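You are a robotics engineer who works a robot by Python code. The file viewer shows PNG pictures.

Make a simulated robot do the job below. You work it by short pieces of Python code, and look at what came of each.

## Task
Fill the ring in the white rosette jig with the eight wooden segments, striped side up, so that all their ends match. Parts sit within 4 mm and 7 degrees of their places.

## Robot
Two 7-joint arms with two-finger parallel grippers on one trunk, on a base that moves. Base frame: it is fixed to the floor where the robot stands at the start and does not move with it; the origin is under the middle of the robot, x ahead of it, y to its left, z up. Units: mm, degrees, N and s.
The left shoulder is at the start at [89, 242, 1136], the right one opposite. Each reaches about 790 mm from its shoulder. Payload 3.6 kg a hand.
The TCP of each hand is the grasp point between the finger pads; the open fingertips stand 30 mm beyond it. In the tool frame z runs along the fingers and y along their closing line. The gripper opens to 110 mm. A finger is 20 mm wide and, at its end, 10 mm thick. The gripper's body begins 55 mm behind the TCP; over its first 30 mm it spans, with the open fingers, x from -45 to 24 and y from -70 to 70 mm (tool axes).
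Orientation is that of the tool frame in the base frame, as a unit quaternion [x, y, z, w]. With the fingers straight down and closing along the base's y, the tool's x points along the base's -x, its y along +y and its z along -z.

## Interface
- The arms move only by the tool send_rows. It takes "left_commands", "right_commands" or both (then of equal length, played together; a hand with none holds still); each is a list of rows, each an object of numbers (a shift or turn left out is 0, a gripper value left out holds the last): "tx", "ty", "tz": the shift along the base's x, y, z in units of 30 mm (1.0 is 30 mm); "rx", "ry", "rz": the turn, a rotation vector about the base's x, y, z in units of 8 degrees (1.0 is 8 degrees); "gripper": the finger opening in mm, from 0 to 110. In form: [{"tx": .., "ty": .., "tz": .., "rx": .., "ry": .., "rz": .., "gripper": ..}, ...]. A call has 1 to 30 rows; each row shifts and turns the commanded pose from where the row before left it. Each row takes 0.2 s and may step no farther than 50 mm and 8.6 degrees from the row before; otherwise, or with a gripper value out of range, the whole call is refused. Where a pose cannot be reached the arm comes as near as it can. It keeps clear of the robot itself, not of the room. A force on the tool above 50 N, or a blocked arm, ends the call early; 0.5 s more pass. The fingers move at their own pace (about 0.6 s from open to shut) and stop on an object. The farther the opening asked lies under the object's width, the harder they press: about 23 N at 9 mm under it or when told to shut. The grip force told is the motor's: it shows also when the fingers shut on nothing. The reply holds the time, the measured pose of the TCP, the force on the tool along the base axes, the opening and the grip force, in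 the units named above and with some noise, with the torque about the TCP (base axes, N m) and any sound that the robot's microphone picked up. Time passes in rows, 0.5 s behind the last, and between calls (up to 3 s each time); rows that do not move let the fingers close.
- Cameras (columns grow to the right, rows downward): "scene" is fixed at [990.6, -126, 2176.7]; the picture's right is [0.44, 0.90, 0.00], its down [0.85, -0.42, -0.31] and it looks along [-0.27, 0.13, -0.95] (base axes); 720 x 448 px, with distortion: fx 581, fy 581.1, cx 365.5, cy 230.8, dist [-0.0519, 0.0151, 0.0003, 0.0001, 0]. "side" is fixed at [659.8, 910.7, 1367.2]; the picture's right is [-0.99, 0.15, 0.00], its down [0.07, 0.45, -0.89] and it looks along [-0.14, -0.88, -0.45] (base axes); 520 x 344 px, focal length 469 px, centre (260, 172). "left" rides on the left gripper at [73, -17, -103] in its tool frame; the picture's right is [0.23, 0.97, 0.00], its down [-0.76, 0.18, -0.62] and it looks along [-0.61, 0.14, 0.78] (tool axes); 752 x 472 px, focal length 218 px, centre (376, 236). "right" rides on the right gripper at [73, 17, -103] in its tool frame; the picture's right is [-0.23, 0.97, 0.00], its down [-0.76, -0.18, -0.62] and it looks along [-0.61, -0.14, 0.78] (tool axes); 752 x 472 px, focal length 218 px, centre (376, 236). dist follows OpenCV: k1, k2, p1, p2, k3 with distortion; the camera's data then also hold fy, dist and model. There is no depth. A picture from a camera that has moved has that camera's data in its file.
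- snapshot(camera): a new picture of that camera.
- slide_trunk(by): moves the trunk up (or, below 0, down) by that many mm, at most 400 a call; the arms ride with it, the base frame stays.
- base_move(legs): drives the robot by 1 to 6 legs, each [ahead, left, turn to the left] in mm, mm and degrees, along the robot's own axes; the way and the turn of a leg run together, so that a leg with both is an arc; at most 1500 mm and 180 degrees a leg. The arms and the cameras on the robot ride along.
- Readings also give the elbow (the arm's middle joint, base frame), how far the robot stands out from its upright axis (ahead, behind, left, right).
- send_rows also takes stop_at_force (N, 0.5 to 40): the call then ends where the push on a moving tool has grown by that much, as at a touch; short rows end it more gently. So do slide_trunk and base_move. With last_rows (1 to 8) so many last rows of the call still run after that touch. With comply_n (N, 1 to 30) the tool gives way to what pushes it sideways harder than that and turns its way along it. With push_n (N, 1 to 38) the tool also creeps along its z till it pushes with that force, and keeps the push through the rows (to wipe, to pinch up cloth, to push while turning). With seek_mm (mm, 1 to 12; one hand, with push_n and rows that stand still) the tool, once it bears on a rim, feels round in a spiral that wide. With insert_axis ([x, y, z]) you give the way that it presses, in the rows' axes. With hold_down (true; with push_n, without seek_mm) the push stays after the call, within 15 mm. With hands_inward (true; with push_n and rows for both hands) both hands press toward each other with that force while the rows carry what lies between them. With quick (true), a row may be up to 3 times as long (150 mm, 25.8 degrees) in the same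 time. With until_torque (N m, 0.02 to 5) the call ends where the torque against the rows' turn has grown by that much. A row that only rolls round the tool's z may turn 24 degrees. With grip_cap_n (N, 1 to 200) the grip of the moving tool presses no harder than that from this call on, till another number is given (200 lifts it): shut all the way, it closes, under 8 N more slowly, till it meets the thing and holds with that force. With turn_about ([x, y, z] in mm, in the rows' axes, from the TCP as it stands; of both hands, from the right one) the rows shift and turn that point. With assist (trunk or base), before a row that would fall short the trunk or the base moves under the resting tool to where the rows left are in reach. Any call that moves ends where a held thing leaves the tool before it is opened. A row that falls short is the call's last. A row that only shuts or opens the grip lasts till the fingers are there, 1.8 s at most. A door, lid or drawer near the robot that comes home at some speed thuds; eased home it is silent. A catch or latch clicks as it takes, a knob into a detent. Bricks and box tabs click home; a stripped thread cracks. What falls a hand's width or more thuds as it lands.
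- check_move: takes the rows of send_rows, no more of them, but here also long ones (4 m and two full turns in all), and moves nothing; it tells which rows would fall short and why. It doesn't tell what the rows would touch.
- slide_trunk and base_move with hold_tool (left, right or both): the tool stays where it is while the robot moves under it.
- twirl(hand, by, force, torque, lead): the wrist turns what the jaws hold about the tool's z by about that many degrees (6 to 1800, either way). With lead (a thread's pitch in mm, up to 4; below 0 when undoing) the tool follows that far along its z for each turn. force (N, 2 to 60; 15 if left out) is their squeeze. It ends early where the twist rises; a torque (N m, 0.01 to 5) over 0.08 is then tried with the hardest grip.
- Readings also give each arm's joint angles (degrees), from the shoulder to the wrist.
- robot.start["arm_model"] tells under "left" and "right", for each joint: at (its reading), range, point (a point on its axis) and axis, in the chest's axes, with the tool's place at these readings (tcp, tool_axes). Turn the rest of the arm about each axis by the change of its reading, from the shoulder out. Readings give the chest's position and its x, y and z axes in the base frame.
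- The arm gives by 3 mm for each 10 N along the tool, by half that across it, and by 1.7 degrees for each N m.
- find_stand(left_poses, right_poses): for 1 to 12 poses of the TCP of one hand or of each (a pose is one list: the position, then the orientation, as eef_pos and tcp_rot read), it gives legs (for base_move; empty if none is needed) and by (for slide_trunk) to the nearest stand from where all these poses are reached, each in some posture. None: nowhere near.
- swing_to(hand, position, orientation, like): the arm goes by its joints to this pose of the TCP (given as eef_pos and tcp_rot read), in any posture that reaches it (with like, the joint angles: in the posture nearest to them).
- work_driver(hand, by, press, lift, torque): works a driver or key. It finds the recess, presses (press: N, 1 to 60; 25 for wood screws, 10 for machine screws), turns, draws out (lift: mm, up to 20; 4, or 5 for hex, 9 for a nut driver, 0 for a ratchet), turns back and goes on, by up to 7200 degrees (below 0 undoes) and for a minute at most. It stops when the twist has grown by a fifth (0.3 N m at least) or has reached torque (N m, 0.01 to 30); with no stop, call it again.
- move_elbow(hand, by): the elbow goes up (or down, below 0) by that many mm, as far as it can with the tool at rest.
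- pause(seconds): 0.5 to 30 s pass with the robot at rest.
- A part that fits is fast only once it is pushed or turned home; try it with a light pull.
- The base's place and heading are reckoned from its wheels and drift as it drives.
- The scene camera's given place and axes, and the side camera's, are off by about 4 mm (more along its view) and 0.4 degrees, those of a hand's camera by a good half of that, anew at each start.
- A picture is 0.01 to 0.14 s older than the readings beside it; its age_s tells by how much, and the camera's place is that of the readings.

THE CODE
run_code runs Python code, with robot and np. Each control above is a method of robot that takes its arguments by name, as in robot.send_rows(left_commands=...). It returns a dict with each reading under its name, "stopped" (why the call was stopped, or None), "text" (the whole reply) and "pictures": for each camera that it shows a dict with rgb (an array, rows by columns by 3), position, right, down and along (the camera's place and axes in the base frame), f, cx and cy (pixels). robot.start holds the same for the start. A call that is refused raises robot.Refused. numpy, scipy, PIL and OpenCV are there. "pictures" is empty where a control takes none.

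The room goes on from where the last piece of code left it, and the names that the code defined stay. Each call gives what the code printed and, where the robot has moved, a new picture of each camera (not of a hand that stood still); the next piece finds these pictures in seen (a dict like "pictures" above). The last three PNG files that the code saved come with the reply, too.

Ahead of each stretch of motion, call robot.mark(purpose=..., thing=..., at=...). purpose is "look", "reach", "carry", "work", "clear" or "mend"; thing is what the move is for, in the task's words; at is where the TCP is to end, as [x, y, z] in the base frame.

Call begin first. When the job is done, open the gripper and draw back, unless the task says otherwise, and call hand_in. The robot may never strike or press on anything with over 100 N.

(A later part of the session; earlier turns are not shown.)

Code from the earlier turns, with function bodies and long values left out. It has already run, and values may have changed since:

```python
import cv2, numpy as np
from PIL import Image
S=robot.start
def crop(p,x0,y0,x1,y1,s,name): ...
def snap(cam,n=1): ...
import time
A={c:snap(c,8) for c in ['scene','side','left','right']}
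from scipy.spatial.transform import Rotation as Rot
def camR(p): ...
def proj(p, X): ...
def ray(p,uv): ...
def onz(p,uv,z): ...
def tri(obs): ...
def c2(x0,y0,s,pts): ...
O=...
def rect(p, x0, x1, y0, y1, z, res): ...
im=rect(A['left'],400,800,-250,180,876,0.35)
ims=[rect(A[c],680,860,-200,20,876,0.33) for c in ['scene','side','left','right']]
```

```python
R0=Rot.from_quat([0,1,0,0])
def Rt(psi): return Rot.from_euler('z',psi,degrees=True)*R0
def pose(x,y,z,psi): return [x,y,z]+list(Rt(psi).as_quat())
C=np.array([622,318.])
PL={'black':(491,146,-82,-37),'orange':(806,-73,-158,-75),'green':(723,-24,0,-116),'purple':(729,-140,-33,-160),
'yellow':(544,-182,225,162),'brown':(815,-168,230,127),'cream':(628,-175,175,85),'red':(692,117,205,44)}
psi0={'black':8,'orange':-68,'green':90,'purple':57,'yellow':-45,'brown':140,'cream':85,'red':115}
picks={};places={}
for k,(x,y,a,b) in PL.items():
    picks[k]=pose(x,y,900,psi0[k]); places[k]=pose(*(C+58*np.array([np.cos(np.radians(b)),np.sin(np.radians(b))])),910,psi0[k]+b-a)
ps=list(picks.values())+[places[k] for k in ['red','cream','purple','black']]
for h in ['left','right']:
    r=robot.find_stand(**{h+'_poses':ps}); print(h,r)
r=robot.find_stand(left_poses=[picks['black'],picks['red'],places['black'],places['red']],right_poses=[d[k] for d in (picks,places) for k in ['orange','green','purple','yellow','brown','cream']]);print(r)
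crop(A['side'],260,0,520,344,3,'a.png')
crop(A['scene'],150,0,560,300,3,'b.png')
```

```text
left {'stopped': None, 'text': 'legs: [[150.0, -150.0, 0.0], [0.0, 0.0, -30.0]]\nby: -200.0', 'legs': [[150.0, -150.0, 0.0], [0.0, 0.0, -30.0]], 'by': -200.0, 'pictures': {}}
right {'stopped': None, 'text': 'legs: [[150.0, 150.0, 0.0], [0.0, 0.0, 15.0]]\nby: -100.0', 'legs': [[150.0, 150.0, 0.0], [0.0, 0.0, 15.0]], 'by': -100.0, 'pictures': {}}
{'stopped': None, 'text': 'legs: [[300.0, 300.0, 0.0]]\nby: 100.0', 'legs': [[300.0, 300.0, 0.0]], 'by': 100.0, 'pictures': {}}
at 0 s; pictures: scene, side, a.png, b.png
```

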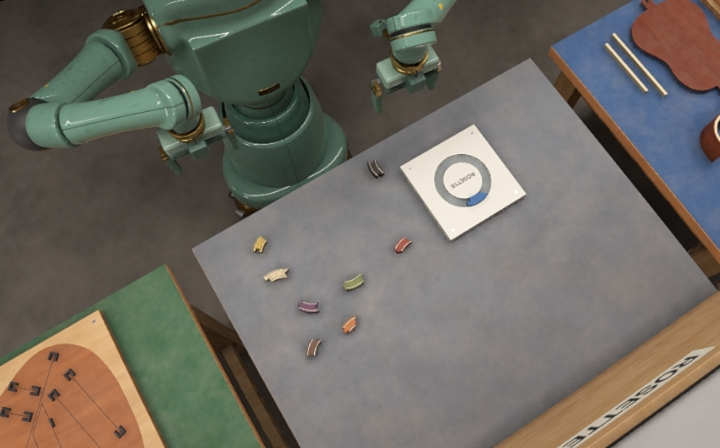

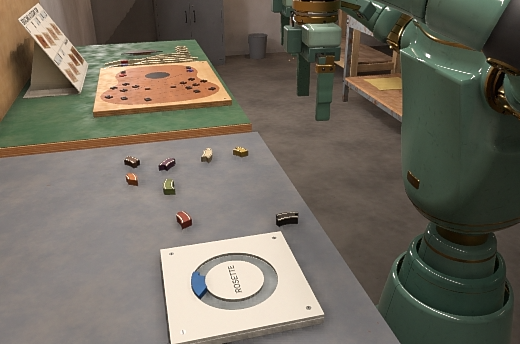

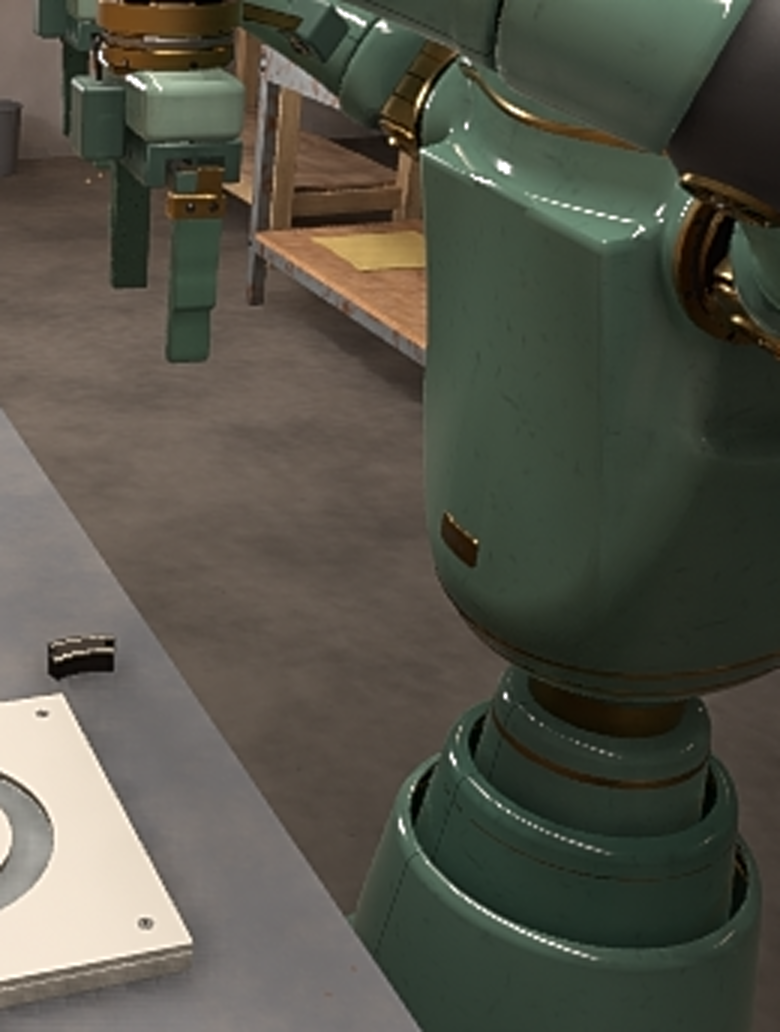

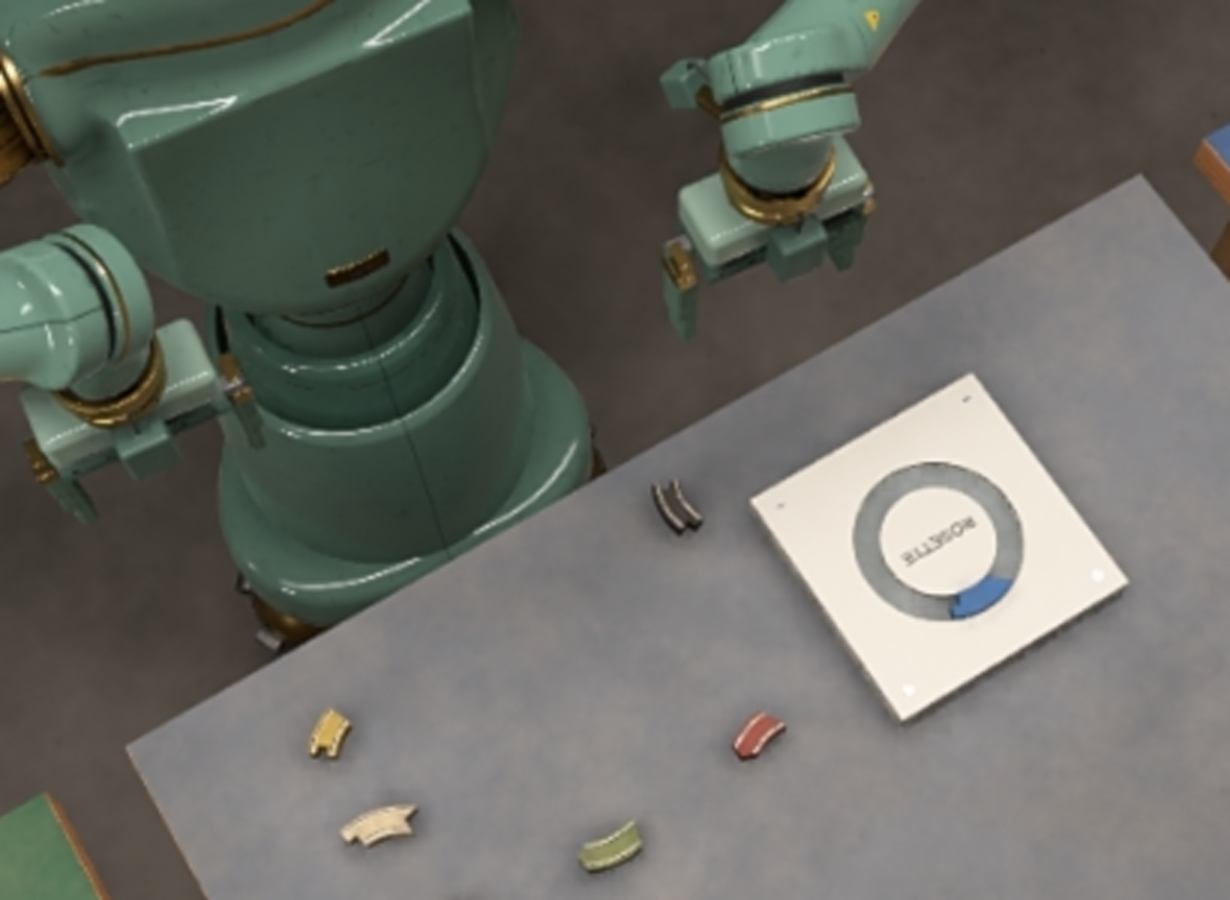

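```python
def wrap(a): return (a+180)%360-180
def u2(a): return np.array([np.cos(np.radians(a)),np.sin(np.radians(a))])
def rot2(a):
    c,s=u2(a); return np.array([[c,-s],[s,c]])
def emul(hand,stand,wps,dz=0):
    bx,by,h=stand
    cur=np.array(list(S[hand+'_eef_pos'])+[0.])
    rows=[]
    for x,y,z,psi in wps:
        q=rot2(-h)@(np.array([x,y])-[bx,by]); n=np.array([q[0],q[1],z-dz,psi-h]); d=n-cur
        k=max(1,int(np.ceil(abs(d[3])/90)))
        for i in range(k): rows.append(dict(tx=d[0]/30/k,ty=d[1]/30/k,tz=d[2]/30/k,rz=d[3]/8/k))
        cur=n
    return robot.check_move(**{hand+'_commands':rows})
def cyc(k,psi):
    x,y,a,b=PL[k]; q=C+58*u2(b); p2=psi+wrap(b-a)
    return [(x,y,960,psi),(x,y,895,psi),(x,y,960,psi),(*q,960,p2),(*q,905,p2)]
t=time.time()
r=emul('right',(100,130,25),cyc('black',8)); print(r['text'],time.time()-t)
r=emul('right',(100,130,25),cyc('red',115)); print(r['text'],time.time()-t)
r=emul('right',(100,130,25),cyc('red',-65)); print(r['text'],time.time()-t)
r=emul('left',(100,-190,-25),cyc('red',115)); print(r['text'],time.time()-t)
r=emul('left',(100,-190,-25),cyc('red',-65)); print(r['text'],time.time()-t)
print(r.keys())
```

```text
right hand would fall short: row 4, 5 (row 4: joint 7 at its end (1 is at the shoulder); short by 23.0 mm and 5.0 degrees; another posture of the arm reaches the last pose; with assist the robot looks for a place from which the rows are in reach) 0.20242547988891602
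right hand would fall short: row 1, 2, 3, 4 (row 1: joint 7 at its end (1 is at the shoulder); short by 186.0 mm and 73.0 degrees; another posture of the arm reaches the last pose; with assist the robot looks for a place from which the rows are in reach) 0.4279193878173828
every row is in reach 0.5219335556030273
left hand would fall short: row 2, 3, 4, 5 (row 2: joint 3, 7 at its end (1 is at the shoulder); short by 61.0 mm and 24.0 degrees; another posture of the arm reaches the last pose; with assist the robot looks for a place from which the rows are in reach) 0.7347650527954102
left hand would fall short: row 5, 6 (row 5: joint 1, 7 at its end (1 is at the shoulder); short by 10.0 mm and 6.0 degrees; another posture of the arm reaches the last pose; with assist the robot looks for a place from which the rows are in reach) 0.9756219387054443
dict_keys(['stopped', 'text', 'left hand would fall short', 'pictures'])
at 0 s; pictures: scene, side
```

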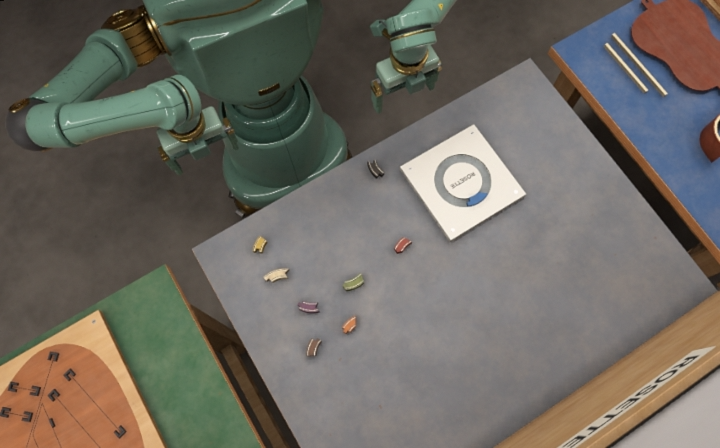

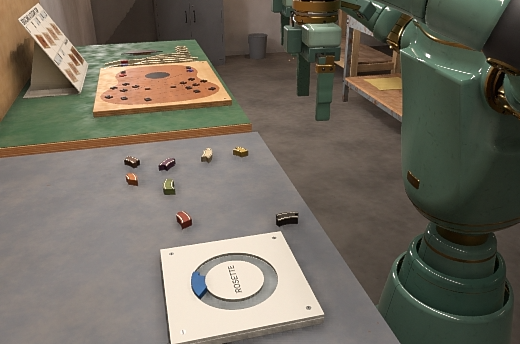

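```python
opts={'black':[8,-172],'orange':[-68,-248],'green':[90,-90],'purple':[57,-123],'yellow':[-45,-225],'brown':[-40,-220],'cream':[85,-95],'red':[-65]}
import re
for hand,st in [('right',(100,130,25)),('right',(150,160,15)),('right',(170,190,5)),('left',(100,-190,-25)),('left',(140,-220,-15))]:
    print(hand,st)
    for k in PL:
        for psi in opts[k]:
            tx=emul(hand,st,cyc(k,psi))['text']
            print('   ',k,psi,'OK' if tx.startswith('every') else re.sub(r'\(1 is at the shoulder\)','',tx)[27:140])
```

```text
right (100, 130, 25)
    black 8 : row 4, 5 (row 4: joint 7 at its end ; short by 23.0 mm and 5.0 degrees; another posture of the arm reaches the 
    black -172 OK
    orange -68 OK
    orange -248 OK
    green 90 : row 1, 2, 3, 4 (row 1: joint 7 at its end ; short by 230.0 mm and 52.0 degrees; another posture of the arm reac
    green -90 OK
    purple 57 : row 1, 2, 3, 4 (row 1: joint 7 at its end ; short by 270.0 mm and 24.0 degrees; another posture of the arm reac
    purple -123 OK
    yellow -45 OK
    yellow -225 OK
    brown -40 OK
    brown -220 : row 7, 8 (row 7: joint 5, 7 at its end ; short by 29.0 mm and 5.0 degrees; another posture of the arm reaches t
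    cream 85 : row 1, 2, 3, 4 (row 1: joint 7 at its end ; short by 282.0 mm and 48.0 degrees; another posture of the arm reac
    cream -95 OK
    red -65 OK
right (150, 160, 15)
    black 8 : row 4, 5 (row 4: joint 7 at its end ; short by 13.0 mm and 3.0 degrees; another posture of the arm reaches the 
    black -172 OK
    orange -68 OK
    orange -248 OK
    green 90 : row 1, 2, 3, 4 (row 1: joint 7 at its end ; short by 196.0 mm and 59.0 degrees; another posture of the arm reac
    green -90 OK
    purple 57 : row 1, 2, 3, 4 (row 1: joint 7 at its end ; short by 232.0 mm and 31.0 degrees; another posture of the arm reac
    purple -123 OK
    yellow -45 OK
    yellow -225 OK
    brown -40 OK
    brown -220 : row 7, 8 (row 7: joint 5, 7 at its end ; short by 38.0 mm and 7.0 degrees; another posture of the arm reaches t
    cream 85 : row 1, 2, 3, 4 (row 1: joint 7 at its end ; short by 251.0 mm and 55.0 degrees; another posture of the arm reac
    cream -95 OK
    red -65 OK
right (170, 190, 5)
    black 8 : row 4, 5 (row 4: joint 7 at its end ; short by 25.0 mm and 5.0 degrees; another posture of the arm reaches the 
    black -172 OK
    orange -68 OK
    orange -248 OK
    green 90 : row 1, 2, 3, 4 (row 1: joint 7 at its end ; short by 184.0 mm and 69.0 degrees; another posture of the arm reac
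    green -90 OK
    purple 57 : row 1, 2, 3, 4 (row 1: joint 7 at its end ; short by 213.0 mm and 40.0 degrees; another posture of the arm reac
    purple -123 OK
    yellow -45 OK
    yellow -225 OK
    brown -40 : row 5, 6 (row 5: the arm would meet the other arm; short by 37.0 mm and 6.0 degrees; the last pose is in reach 
    brown -220 : row 7, 8 (row 7: the arm would meet the other arm; short by 42.0 mm and 7.0 degrees; the last pose is in reach 
    cream 85 : row 1, 2, 3, 4, 5 (row 1: joint 7 at its end ; short by 227.0 mm and 65.0 degrees; the last pose is in reach wi
    cream -95 : row 5, 6 (row 5: the arm would meet the other arm; short by 52.0 mm and 9.0 degrees; the last pose is in reach 
    red -65 : row 5, 6 (row 5: the arm would meet the other arm; short by 19.0 mm and 13.0 degrees; another posture of the ar
left (100, -190, -25)
    black 8 OK
    black -172 OK
    orange -68 OK
    orange -248 OK
    green 90 OK
    green -90 OK
    purple 57 OK
    purple -123  row 7 (row 7: joint 6, 7 at its end ; short by 56.0 mm and 0.0 degrees; another posture of the arm reaches the l
    yellow -45 OK
    yellow -225  row 6, 7 (row 6: joint 6, 7 at its end ; short by 135.0 mm and 16.0 degrees; another posture of the arm reaches 
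    brown -40 OK
    brown -220  row 7, 8 (row 7: joint 6, 7 at its end ; short by 260.0 mm and 46.0 degrees; another posture of the arm reaches 
    cream 85  row 2, 3, 4 (row 2: joint 3, 7 at its end ; short by 7.0 mm and 4.0 degrees; another posture of the arm reaches 
    cream -95 OK
    red -65  row 5, 6 (row 5: joint 1, 7 at its end ; short by 10.0 mm and 6.0 degrees; another posture of the arm reaches th
left (140, -220, -15)
    black 8 OK
    black -172 OK
    orange -68 OK
    orange -248 OK
    green 90 OK
    green -90 OK
    purple 57 OK
    purple -123  row 7 (row 7: joint 6, 7 at its end ; short by 55.0 mm and 0.0 degrees; another posture of the arm reaches the l
    yellow -45 OK
    yellow -225  row 6, 7 (row 6: joint 6, 7 at its end ; short by 137.0 mm and 16.0 degrees; another posture of the arm reaches 
    brown -40 OK
    brown -220  row 7, 8 (row 7: joint 6, 7 at its end ; short by 257.0 mm and 46.0 degrees; another posture of the arm reaches 
    cream 85  row 3 (row 3: joint 3, 7 at its end ; short by 33.0 mm and 1.0 degrees; another posture of the arm reaches the l
    cream -95 OK
    red -65  row 5, 6 (row 5: joint 7 at its end ; short by 27.0 mm and 18.0 degrees; another posture of the arm reaches the
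at 0 s; pictures: scene, side
```

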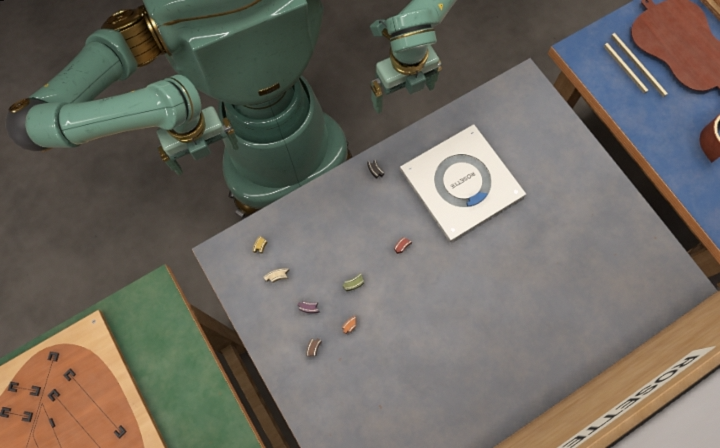

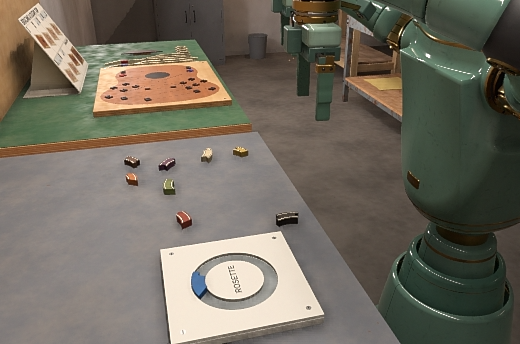

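```python
psiP={'black':-172,'orange':-68,'green':-90,'purple':-123,'yellow':-45,'brown':-40,'cream':-95,'red':-65}
st=(112,135,25)
ok=True
for k in PL:
    tx=emul('right',st,cyc(k,psiP[k]))['text']; print(k,tx[:120]); ok&=tx.startswith('every')
print(emul('right',st,cyc('orange',-248))['text'])
if ok:
    al=rot2(-12.5)@np.array(st[:2])/0.992
    robot.mark(purpose='reach',thing='black wooden segment',at=[491,146,897])
    r=robot.base_move(legs=[[float(al[0]),float(al[1]),25.]]); print(r['text'])
```

```text
black every row is in reach
orange every row is in reach
green every row is in reach
purple every row is in reach
yellow every row is in reach
brown every row is in reach
cream every row is in reach
red every row is in reach
every row is in reach
time_s: 2.5
left_eef_pos: [452.3, 531.0, 1152.3]
left_tcp_rot: [-0.214, 0.977, 0.0, 0.0]
left_ft_force: [0.2, -0.6, -0.3]
left_torque: [-0.02, -0.02, -0.01]
left_finger_gap: 110.0
left_gripper_force: 0.1
left_joint angles: [136.0, 43.3, -98.8, 98.9, 162.2, -126.4, 101.2]
left_elbow: [201.5, 655.1, 1274.6]
right_eef_pos: [574.9, 131.6, 1149.6]
right_tcp_rot: [-0.213, 0.977, -0.001, -0.001]
right_ft_force: [0.7, -0.6, 0.3]
right_torque: [-0.03, -0.01, 0.0]
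right_finger_gap: 110.1
right_gripper_force: 0.1
right_joint angles: [132.9, 46.3, -89.7, 111.4, -107.2, 129.6, -158.1]
right_elbow: [564.9, -148.5, 1260.4]
trunk travel left (down, up): [-253.0, 510.0]
robot x, y, heading: [118.9, 135.2, 24.2]
stands out: [526.0, 287.0, 504.0, 510.0]
chest position: [178.8, 166.4, 1138.5]
chest axes: [[0.8912, 0.4104, -0.1935], [-0.4182, 0.9084, 0.0005], [0.1759, 0.0805, 0.9811]]
at 3 s; pictures: scene, right, left, side
```

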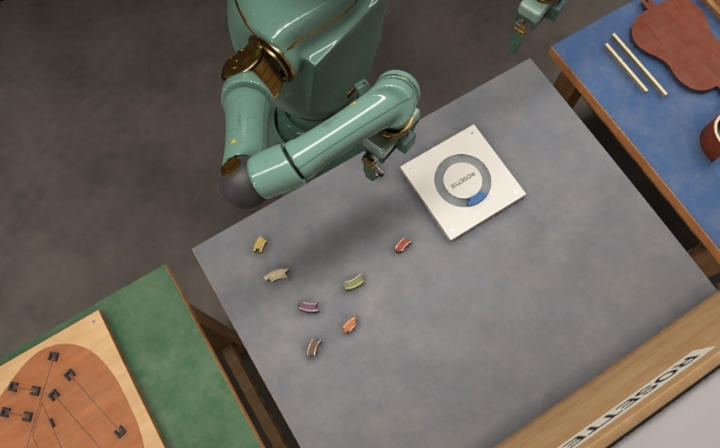

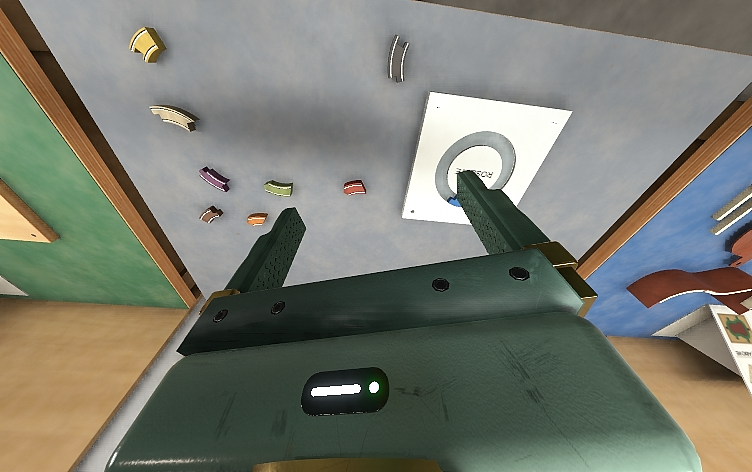

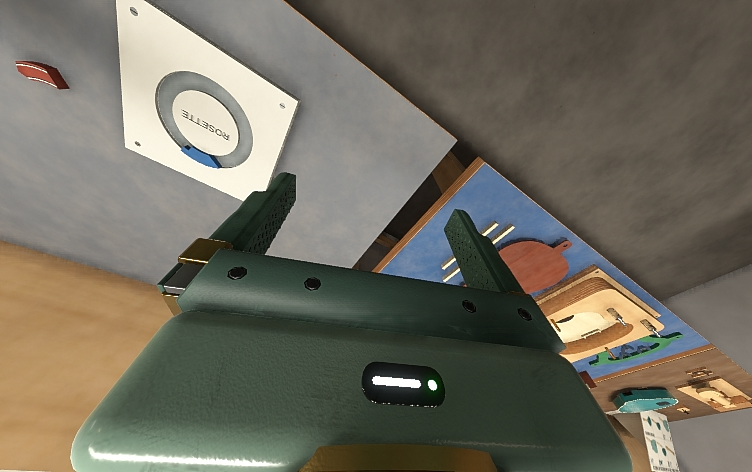

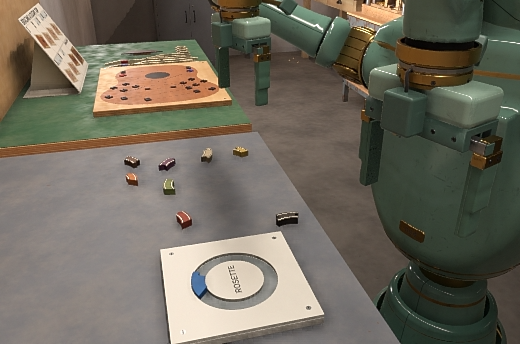

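```python
r1=r
for i in range(3):
    q=robot.snapshot(camera='right'); print(q['text'],{a:b for a,b in q['pictures']['right'].items() if a!='rgb'})
B={c:snap(c,10) for c in ['scene','side','left','right']}
def camtool(p,r,h):
    R=Rot.from_quat(r[h+'_tcp_rot']).as_matrix()
    return R.T@(p['position']-np.array(r[h+'_eef_pos'])), camR(p)@R
print(camtool(A['right'],S,'right'),camtool(B['right'],r1,'right'),S['right_tcp_rot'],r1['right_tcp_rot'])
crop(B['right'],115,15,305,235,6,'a.png')
crop(B['right'],330,20,580,235,5,'b.png')
Image.fromarray(rect(B['right'],440,860,-230,190,876,0.35)).save('c.png')
```

```text
taken {'position': array([ 502.2,  117.6, 1251.1]), 'right': array([-0.2007,  0.9797, -0.001 ]), 'down': array([0.7673, 0.1578, 0.6216]), 'along': array([ 0.6092,  0.124 , -0.7833]), 'f': 218.5, 'cx': 376.0, 'cy': 236.0, 'age_s': 0.014}
taken {'position': array([ 502.2,  117.6, 1251.1]), 'right': array([-0.2007,  0.9797, -0.001 ]), 'down': array([0.7673, 0.1578, 0.6216]), 'along': array([ 0.6092,  0.124 , -0.7833]), 'f': 218.5, 'cx': 376.0, 'cy': 236.0, 'age_s': 0.014}
taken {'position': array([ 502.2,  117.6, 1251.1]), 'right': array([-0.2007,  0.9797, -0.001 ]), 'down': array([0.7673, 0.1578, 0.6216]), 'along': array([ 0.6092,  0.124 , -0.7833]), 'f': 218.5, 'cx': 376.0, 'cy': 236.0, 'age_s': 0.014}
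(array([  72.90542059,   17.00542059, -102.62058916]), array([[-0.22622865,  0.97407137,  0.00235708],
       [-0.76042608, -0.17509611, -0.62537471],
       [-0.60874688, -0.14327006,  0.78032104]])) (array([  72.17151915,   17.37643644, -101.35517392]), array([[-0.2253056 ,  0.9742876 , -0.00103191],
       [-0.7618276 , -0.17683391, -0.62317612],
       [-0.60733524, -0.13961893,  0.78208085]])) [0.0, 1.0, 0.001, -0.001] [-0.213, 0.977, -0.001, -0.001]
at 3 s; pictures: a.png, b.png, c.png
```

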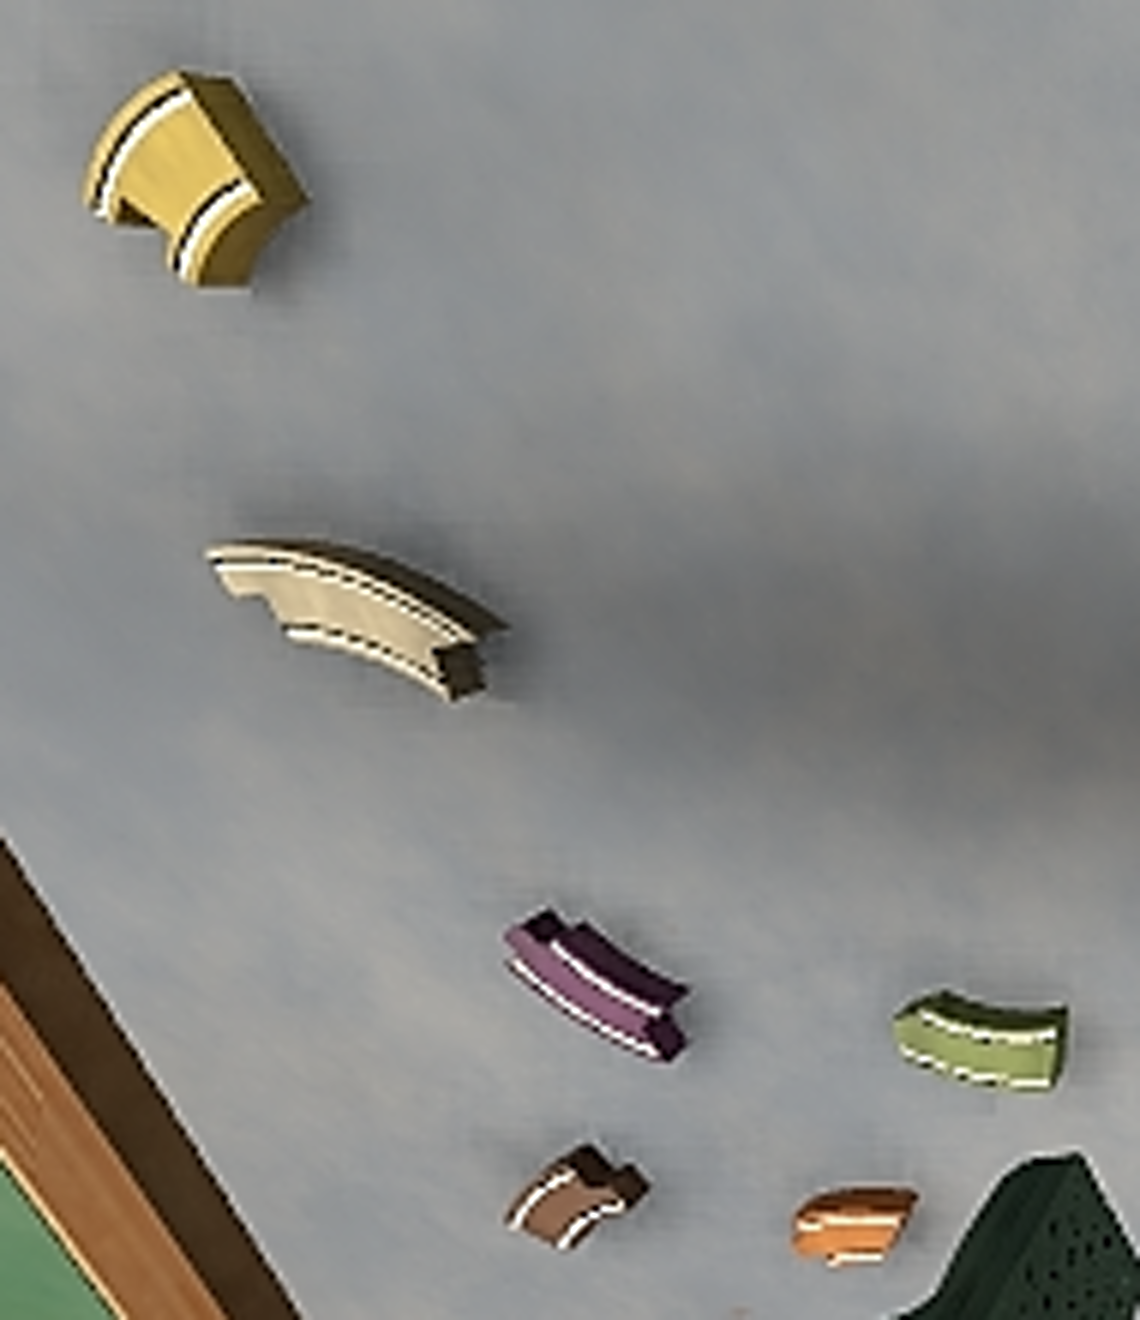

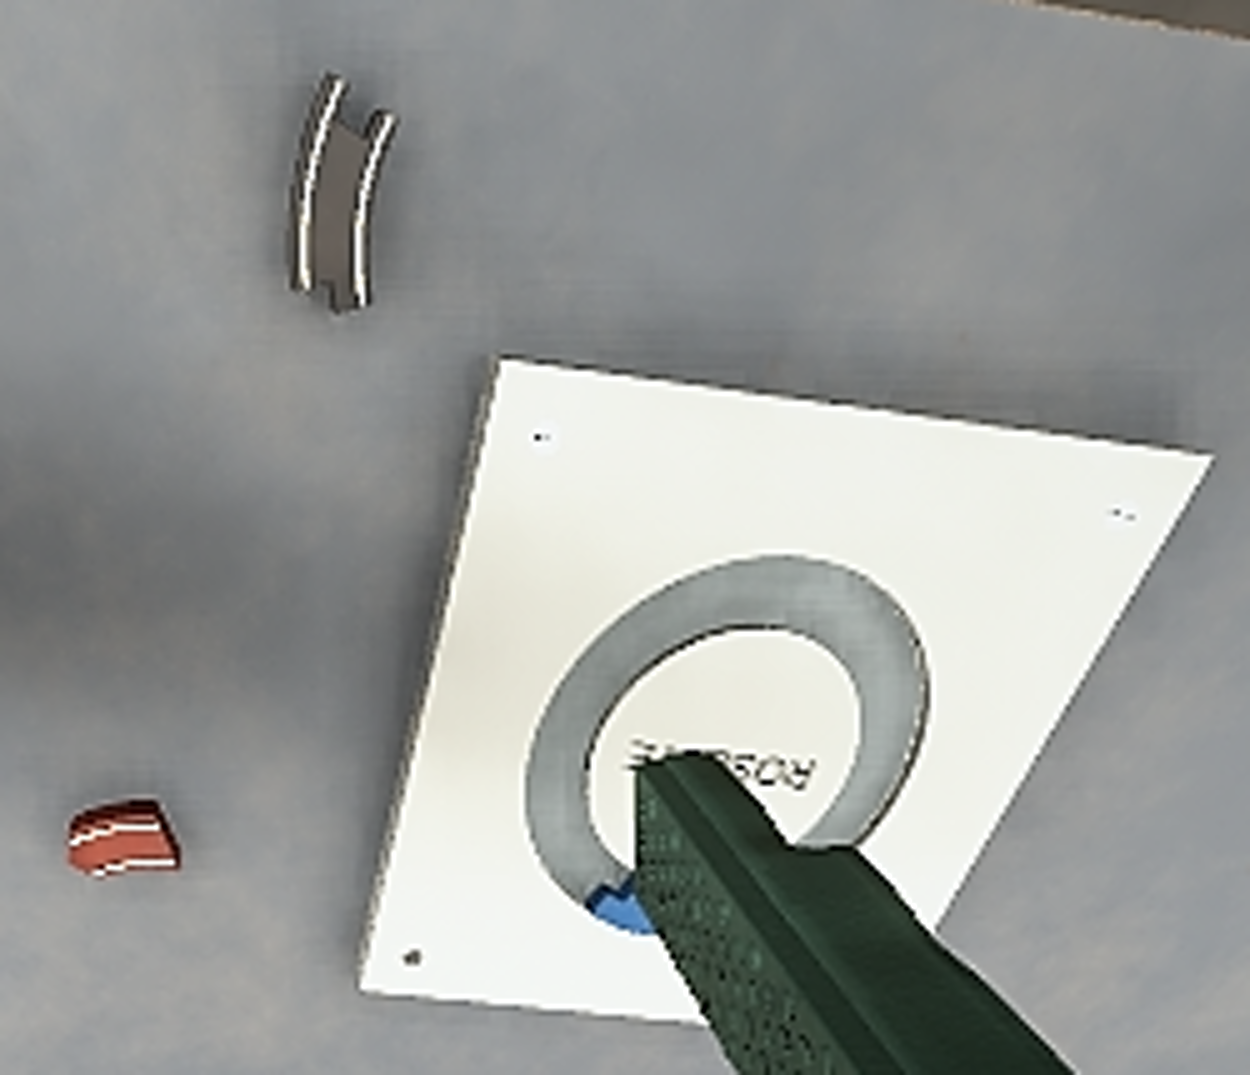

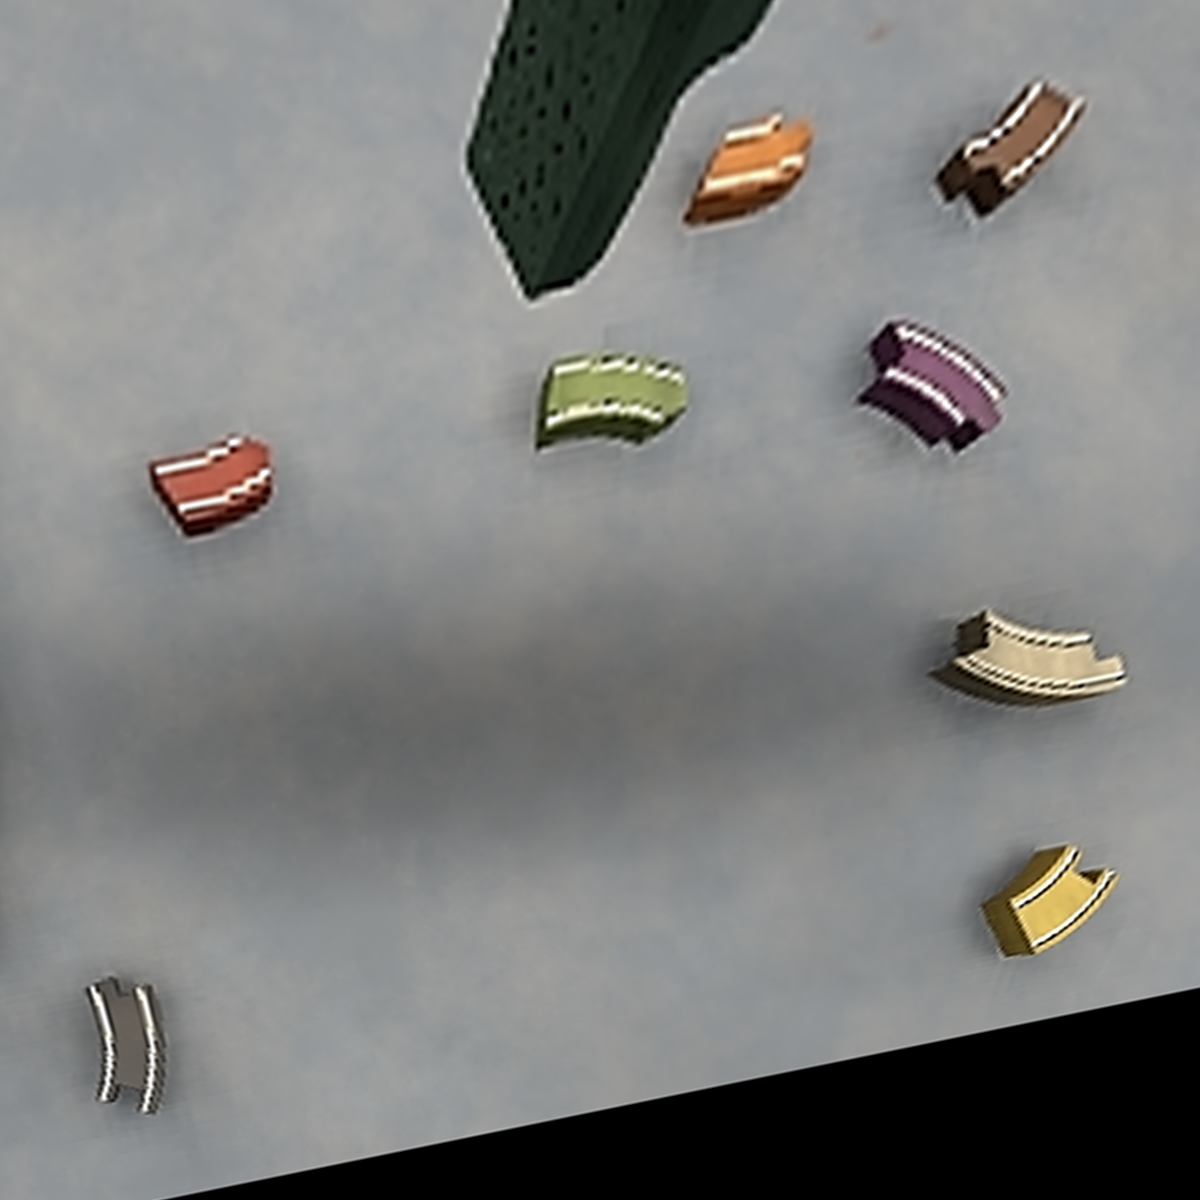

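```python
t0=np.array([73,17,-103.]); 
M0=np.array([[-0.2258,0.9742,0.0],[-0.7615,-0.1765,-0.6237],[-0.6076,-0.1408,0.7817]])
def toolcam(p,t=t0,M=M0):
    q=dict(p); q['position']=np.array(t,float); q['right'],q['down'],q['along']=M; return q
def overlay(p,box,s,lines=(),pts=(),name=None,col=(255,0,255)):
    x0,y0,x1,y1=box
    im=cv2.resize(p['rgb'][y0:y1,x0:x1],None,fx=s,fy=s,interpolation=cv2.INTER_CUBIC).copy()
    for L in lines:
        uv=((proj(p,L)-[x0,y0])*s-0.5)
        cv2.polylines(im,[np.round(uv*16).astype(np.int32)],False,col,1,cv2.LINE_AA,4)
    for X in pts:
        uv=((proj(p,X)-[x0,y0])*s-0.5); cv2.circle(im,tuple(np.round(uv*16).astype(int)),3*16,col,1,cv2.LINE_AA,4)
    if name: Image.fromarray(im).save(name)
    return im
def fing(g,z0=-10):
    return [np.array([[10,s*g/2,z0],[10,s*g/2,30],[-10,s*g/2,30],[-10,s*g/2,z0]]) for s in (1,-1)]+[np.array([[10,s*g/2,30],[10,s*(g/2+10),30],[10,s*(g/2+10),10]]) for s in (1,-1)]
q=toolcam(B['right']); q['rgb']=(255*(q['avg']/255)**0.6).astype(np.uint8)
overlay(q,(230,195,320,295),10,fing(110),name='a.png');overlay(q,(445,160,545,260),10,fing(110),name='b.png');
```

```text
at 3 s; pictures: a.png, b.png
```

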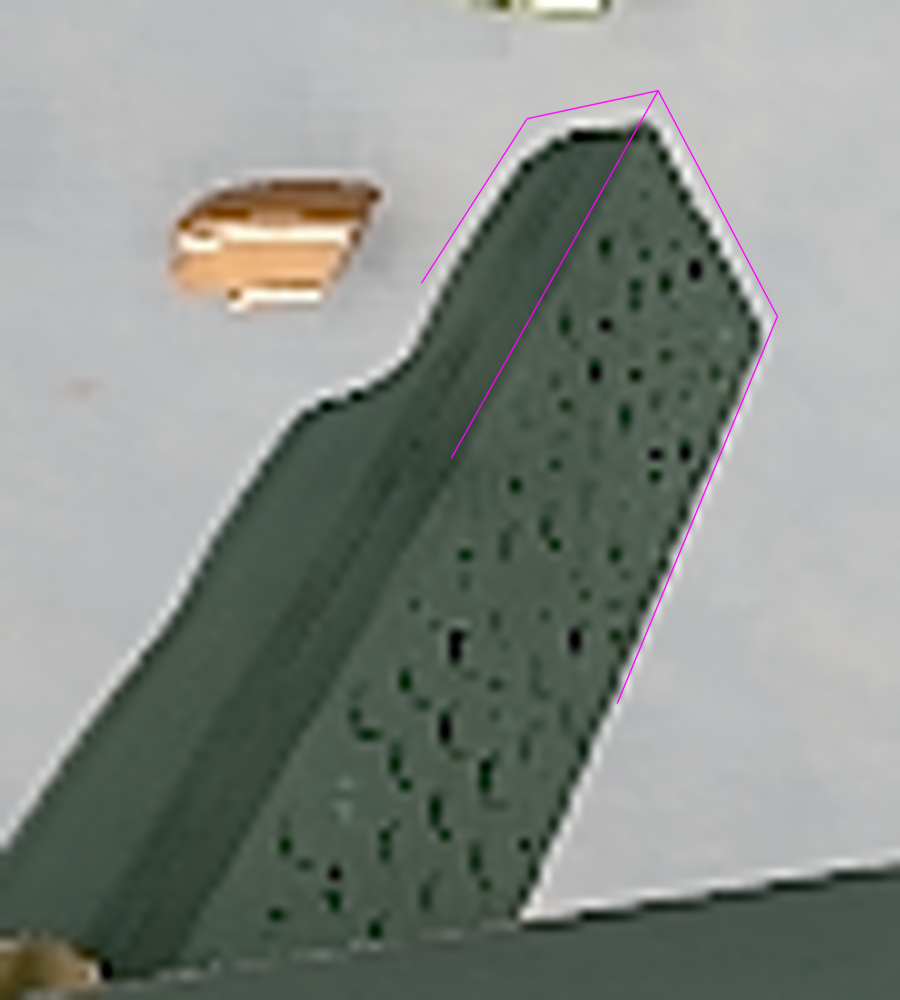

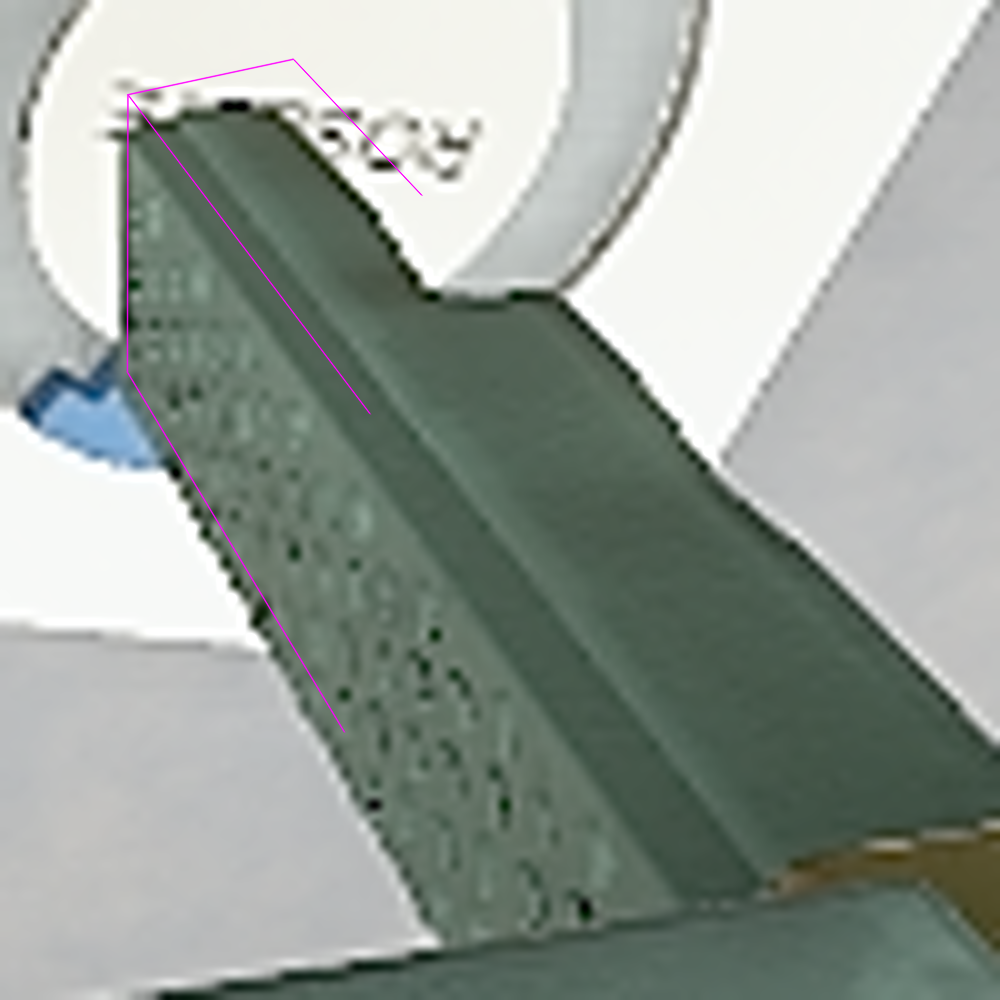

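```python
U_,_,V_=np.linalg.svd(M0); M0=U_@V_
def tcp_from_cam(p):
    R=camR(p).T@M0
    return p['position']-R@t0, R
state={'psi':24.6,'grip':110.}
LOG=[]
def yaw_of(R,near):
    a=np.degrees(np.arctan2(R[1,1],R[0,1]))-90
    return near+wrap(a-near)
def now():
    p=robot.snapshot(camera='right')['pictures']['right']; t,R=tcp_from_cam(p)
    state['psi']=yaw_of(R,state['psi']); return t,R,state['psi']
def plan(wps,grip=None,vmax=40.,wmax=8.,blend=25.,gwin=(0.1,0.7),level=True,nmin=2):
    t,R,psi=now()
    W=np.array([list(t)+[psi]]+[list(w) for w in wps],float)
    met=lambda d: np.maximum(np.linalg.norm(d[...,:3],axis=-1)/vmax,np.abs(d[...,3])/wmax)
    pts=[W[0]]
    for i in range(1,len(W)-1):
        a,b,c=W[i-1],W[i],W[i+1]
        fa=min(0.5,blend/max(np.linalg.norm((b-a)[:3]),1e-6)); fc=min(0.5,2*blend/max(np.linalg.norm((c-b)[:3]),1e-6))
        p0=b+(a-b)*fa; p2=b+(c-b)*fc
        for s in np.linspace(0,1,15): pts.append((1-s)**2*p0+2*s*(1-s)*b+s*s*p2)
    pts.append(W[-1]); pts=np.array(pts)
    L=np.r_[0,np.cumsum(met(np.diff(pts,axis=0))+1e-9)]
    n=nmin
    while True:
        i=np.arange(n); v=np.minimum(1,np.minimum((i+1)*0.4,(n-i)*0.35))
        if v.sum()>=L[-1]: break
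        n+=1
    s=np.r_[0,np.cumsum(v)]/v.sum()*L[-1]
    Q=np.array([np.interp(s,L,pts[:,j]) for j in range(4)]).T
    E=(Rt(psi).inv()*Rot.from_matrix(R)).as_rotvec()
    Rs=[Rt(Q[i,3])*Rot.from_rotvec(E*((1-i/n) if level else 1)) for i in range(n+1)]
    rows=[]
    for i in range(n):
        d=(Q[i+1,:3]-Q[i,:3])/30; w=np.degrees((Rs[i+1]*Rs[i].inv()).as_rotvec())/8
        row=dict(zip(['tx','ty','tz','rx','ry','rz'],map(float,np.r_[d,w])))
        if grip is not None and (i+1)/n>=gwin[0]: row['gripper']=float(grip)
        rows.append(row)
    return rows
def brief(r):
    print({k:r[k] for k in ['time_s','right_eef_pos','right_tcp_rot','right_ft_force','right_torque','right_finger_gap','right_gripper_force','right_joint angles','right_elbow','chest position','stopped'] if k in r})
    known=('time_s','left_','right_eef','right_tcp','right_ft','right_torque','right_finger','right_gripper','right_joint','right_elbow','trunk travel','robot x','stands','chest')
    for l in r['text'].split('\n'):
        if not l.startswith(known): print('  >>',l)
def send(rows,check=True,**kw):
    if check:
        tx=robot.check_move(right_commands=rows[:30])['text']
        if not tx.startswith('every'): raise RuntimeError(tx)
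    for i in range(0,len(rows),30):
        r=robot.send_rows(right_commands=rows[i:i+30],**kw); LOG.append((rows[i:i+30],r))
        if r['stopped']: break
    brief(r); return r
print(now())
rows=plan([(692,116,945,-65)],grip=48); print(len(rows))
robot.mark(purpose='reach',thing='red wooden segment',at=[692,116,898])
r=send(rows); print(r['pictures'].keys()); print(now())
V={}; V['red_pre']=snap('right',10)
```

```text
(array([ 575.39981234,  132.40883814, 1147.9036542 ]), array([[-9.09044968e-01, -4.16691282e-01, -2.37108835e-03],
       [-4.16688721e-01,  9.09047978e-01, -1.51090156e-03],
       [ 2.78501257e-03, -3.85471686e-04, -9.99996048e-01]]), np.float64(24.625871756668694))
13
{'time_s': 6.0, 'right_eef_pos': [692.0, 114.5, 947.7], 'right_tcp_rot': [0.537, 0.843, -0.003, 0.001], 'right_ft_force': [0.4, 0.1, -0.3], 'right_torque': [-0.03, 0.01, -0.01], 'right_finger_gap': 47.6, 'right_gripper_force': 0.0, 'right_joint angles': [101.1, 50.9, -89.5, 101.4, -125.7, 110.4, -75.6], 'right_elbow': [591.1, -156.7, 1135.8], 'chest position': [178.6, 166.7, 1138.5], 'stopped': None}
  >> right joints allow a turn about the tool's z of: [270.0, -100.0]
dict_keys([])
(array([690.83478141, 115.40706618, 945.70267564]), array([[-0.42196729,  0.90660764, -0.0024903 ],
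       [ 0.90660903,  0.42195894, -0.00327352],
       [-0.00191699, -0.00363905, -0.99999154]]), np.float64(-65.04149771543521))
at 6 s; pictures: scene, right, side
```

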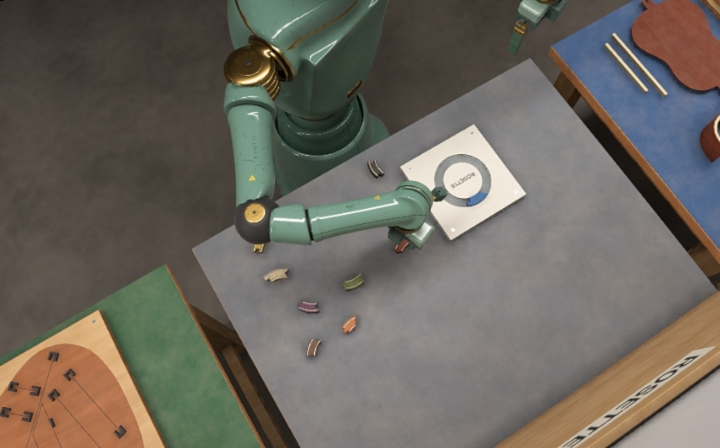

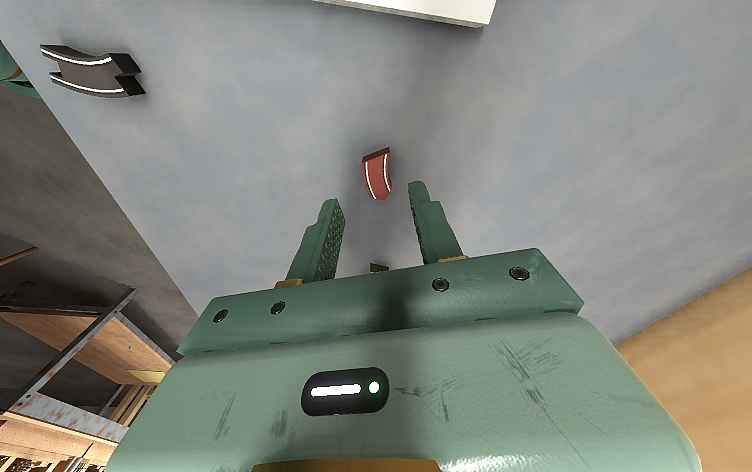

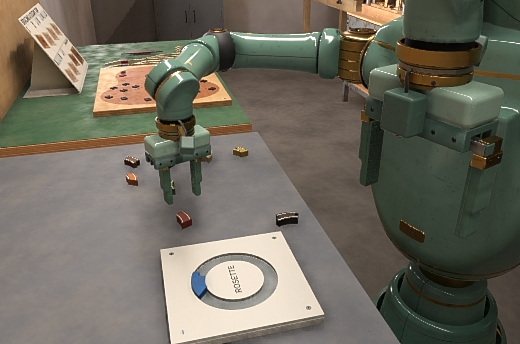

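```python
print(now()[0], tcp_from_cam(V['red_pre'])[0], tcp_from_cam(seen['right'])[0])
print(camtool(V['red_pre'],r,'right'))
V['red_pre']=snap('right',10); p=V['red_pre']
crop(p,345,135,410,210,12,'a.png'); crop(p,30,30,160,110,8,'b.png')
Image.fromarray(np.hstack([rect(p,660,725,85,150,876,0.1),rect(p,460,525,115,180,876,0.1)])).save('c.png')
```

```text
[690.83478141 115.40706618 945.70267564] [690.83478141 115.40706618 945.70267564] [690.83478141 115.40706618 945.70267564]
(array([  74.0015471 ,   16.35797956, -101.23081315]), array([[-2.26564540e-01,  9.73996099e-01,  3.30037173e-04],
       [-7.63213744e-01, -1.77323201e-01, -6.21338284e-01],
       [-6.05122541e-01, -1.41025111e-01,  7.83542359e-01]]))
at 6 s; pictures: a.png, b.png, c.png
```

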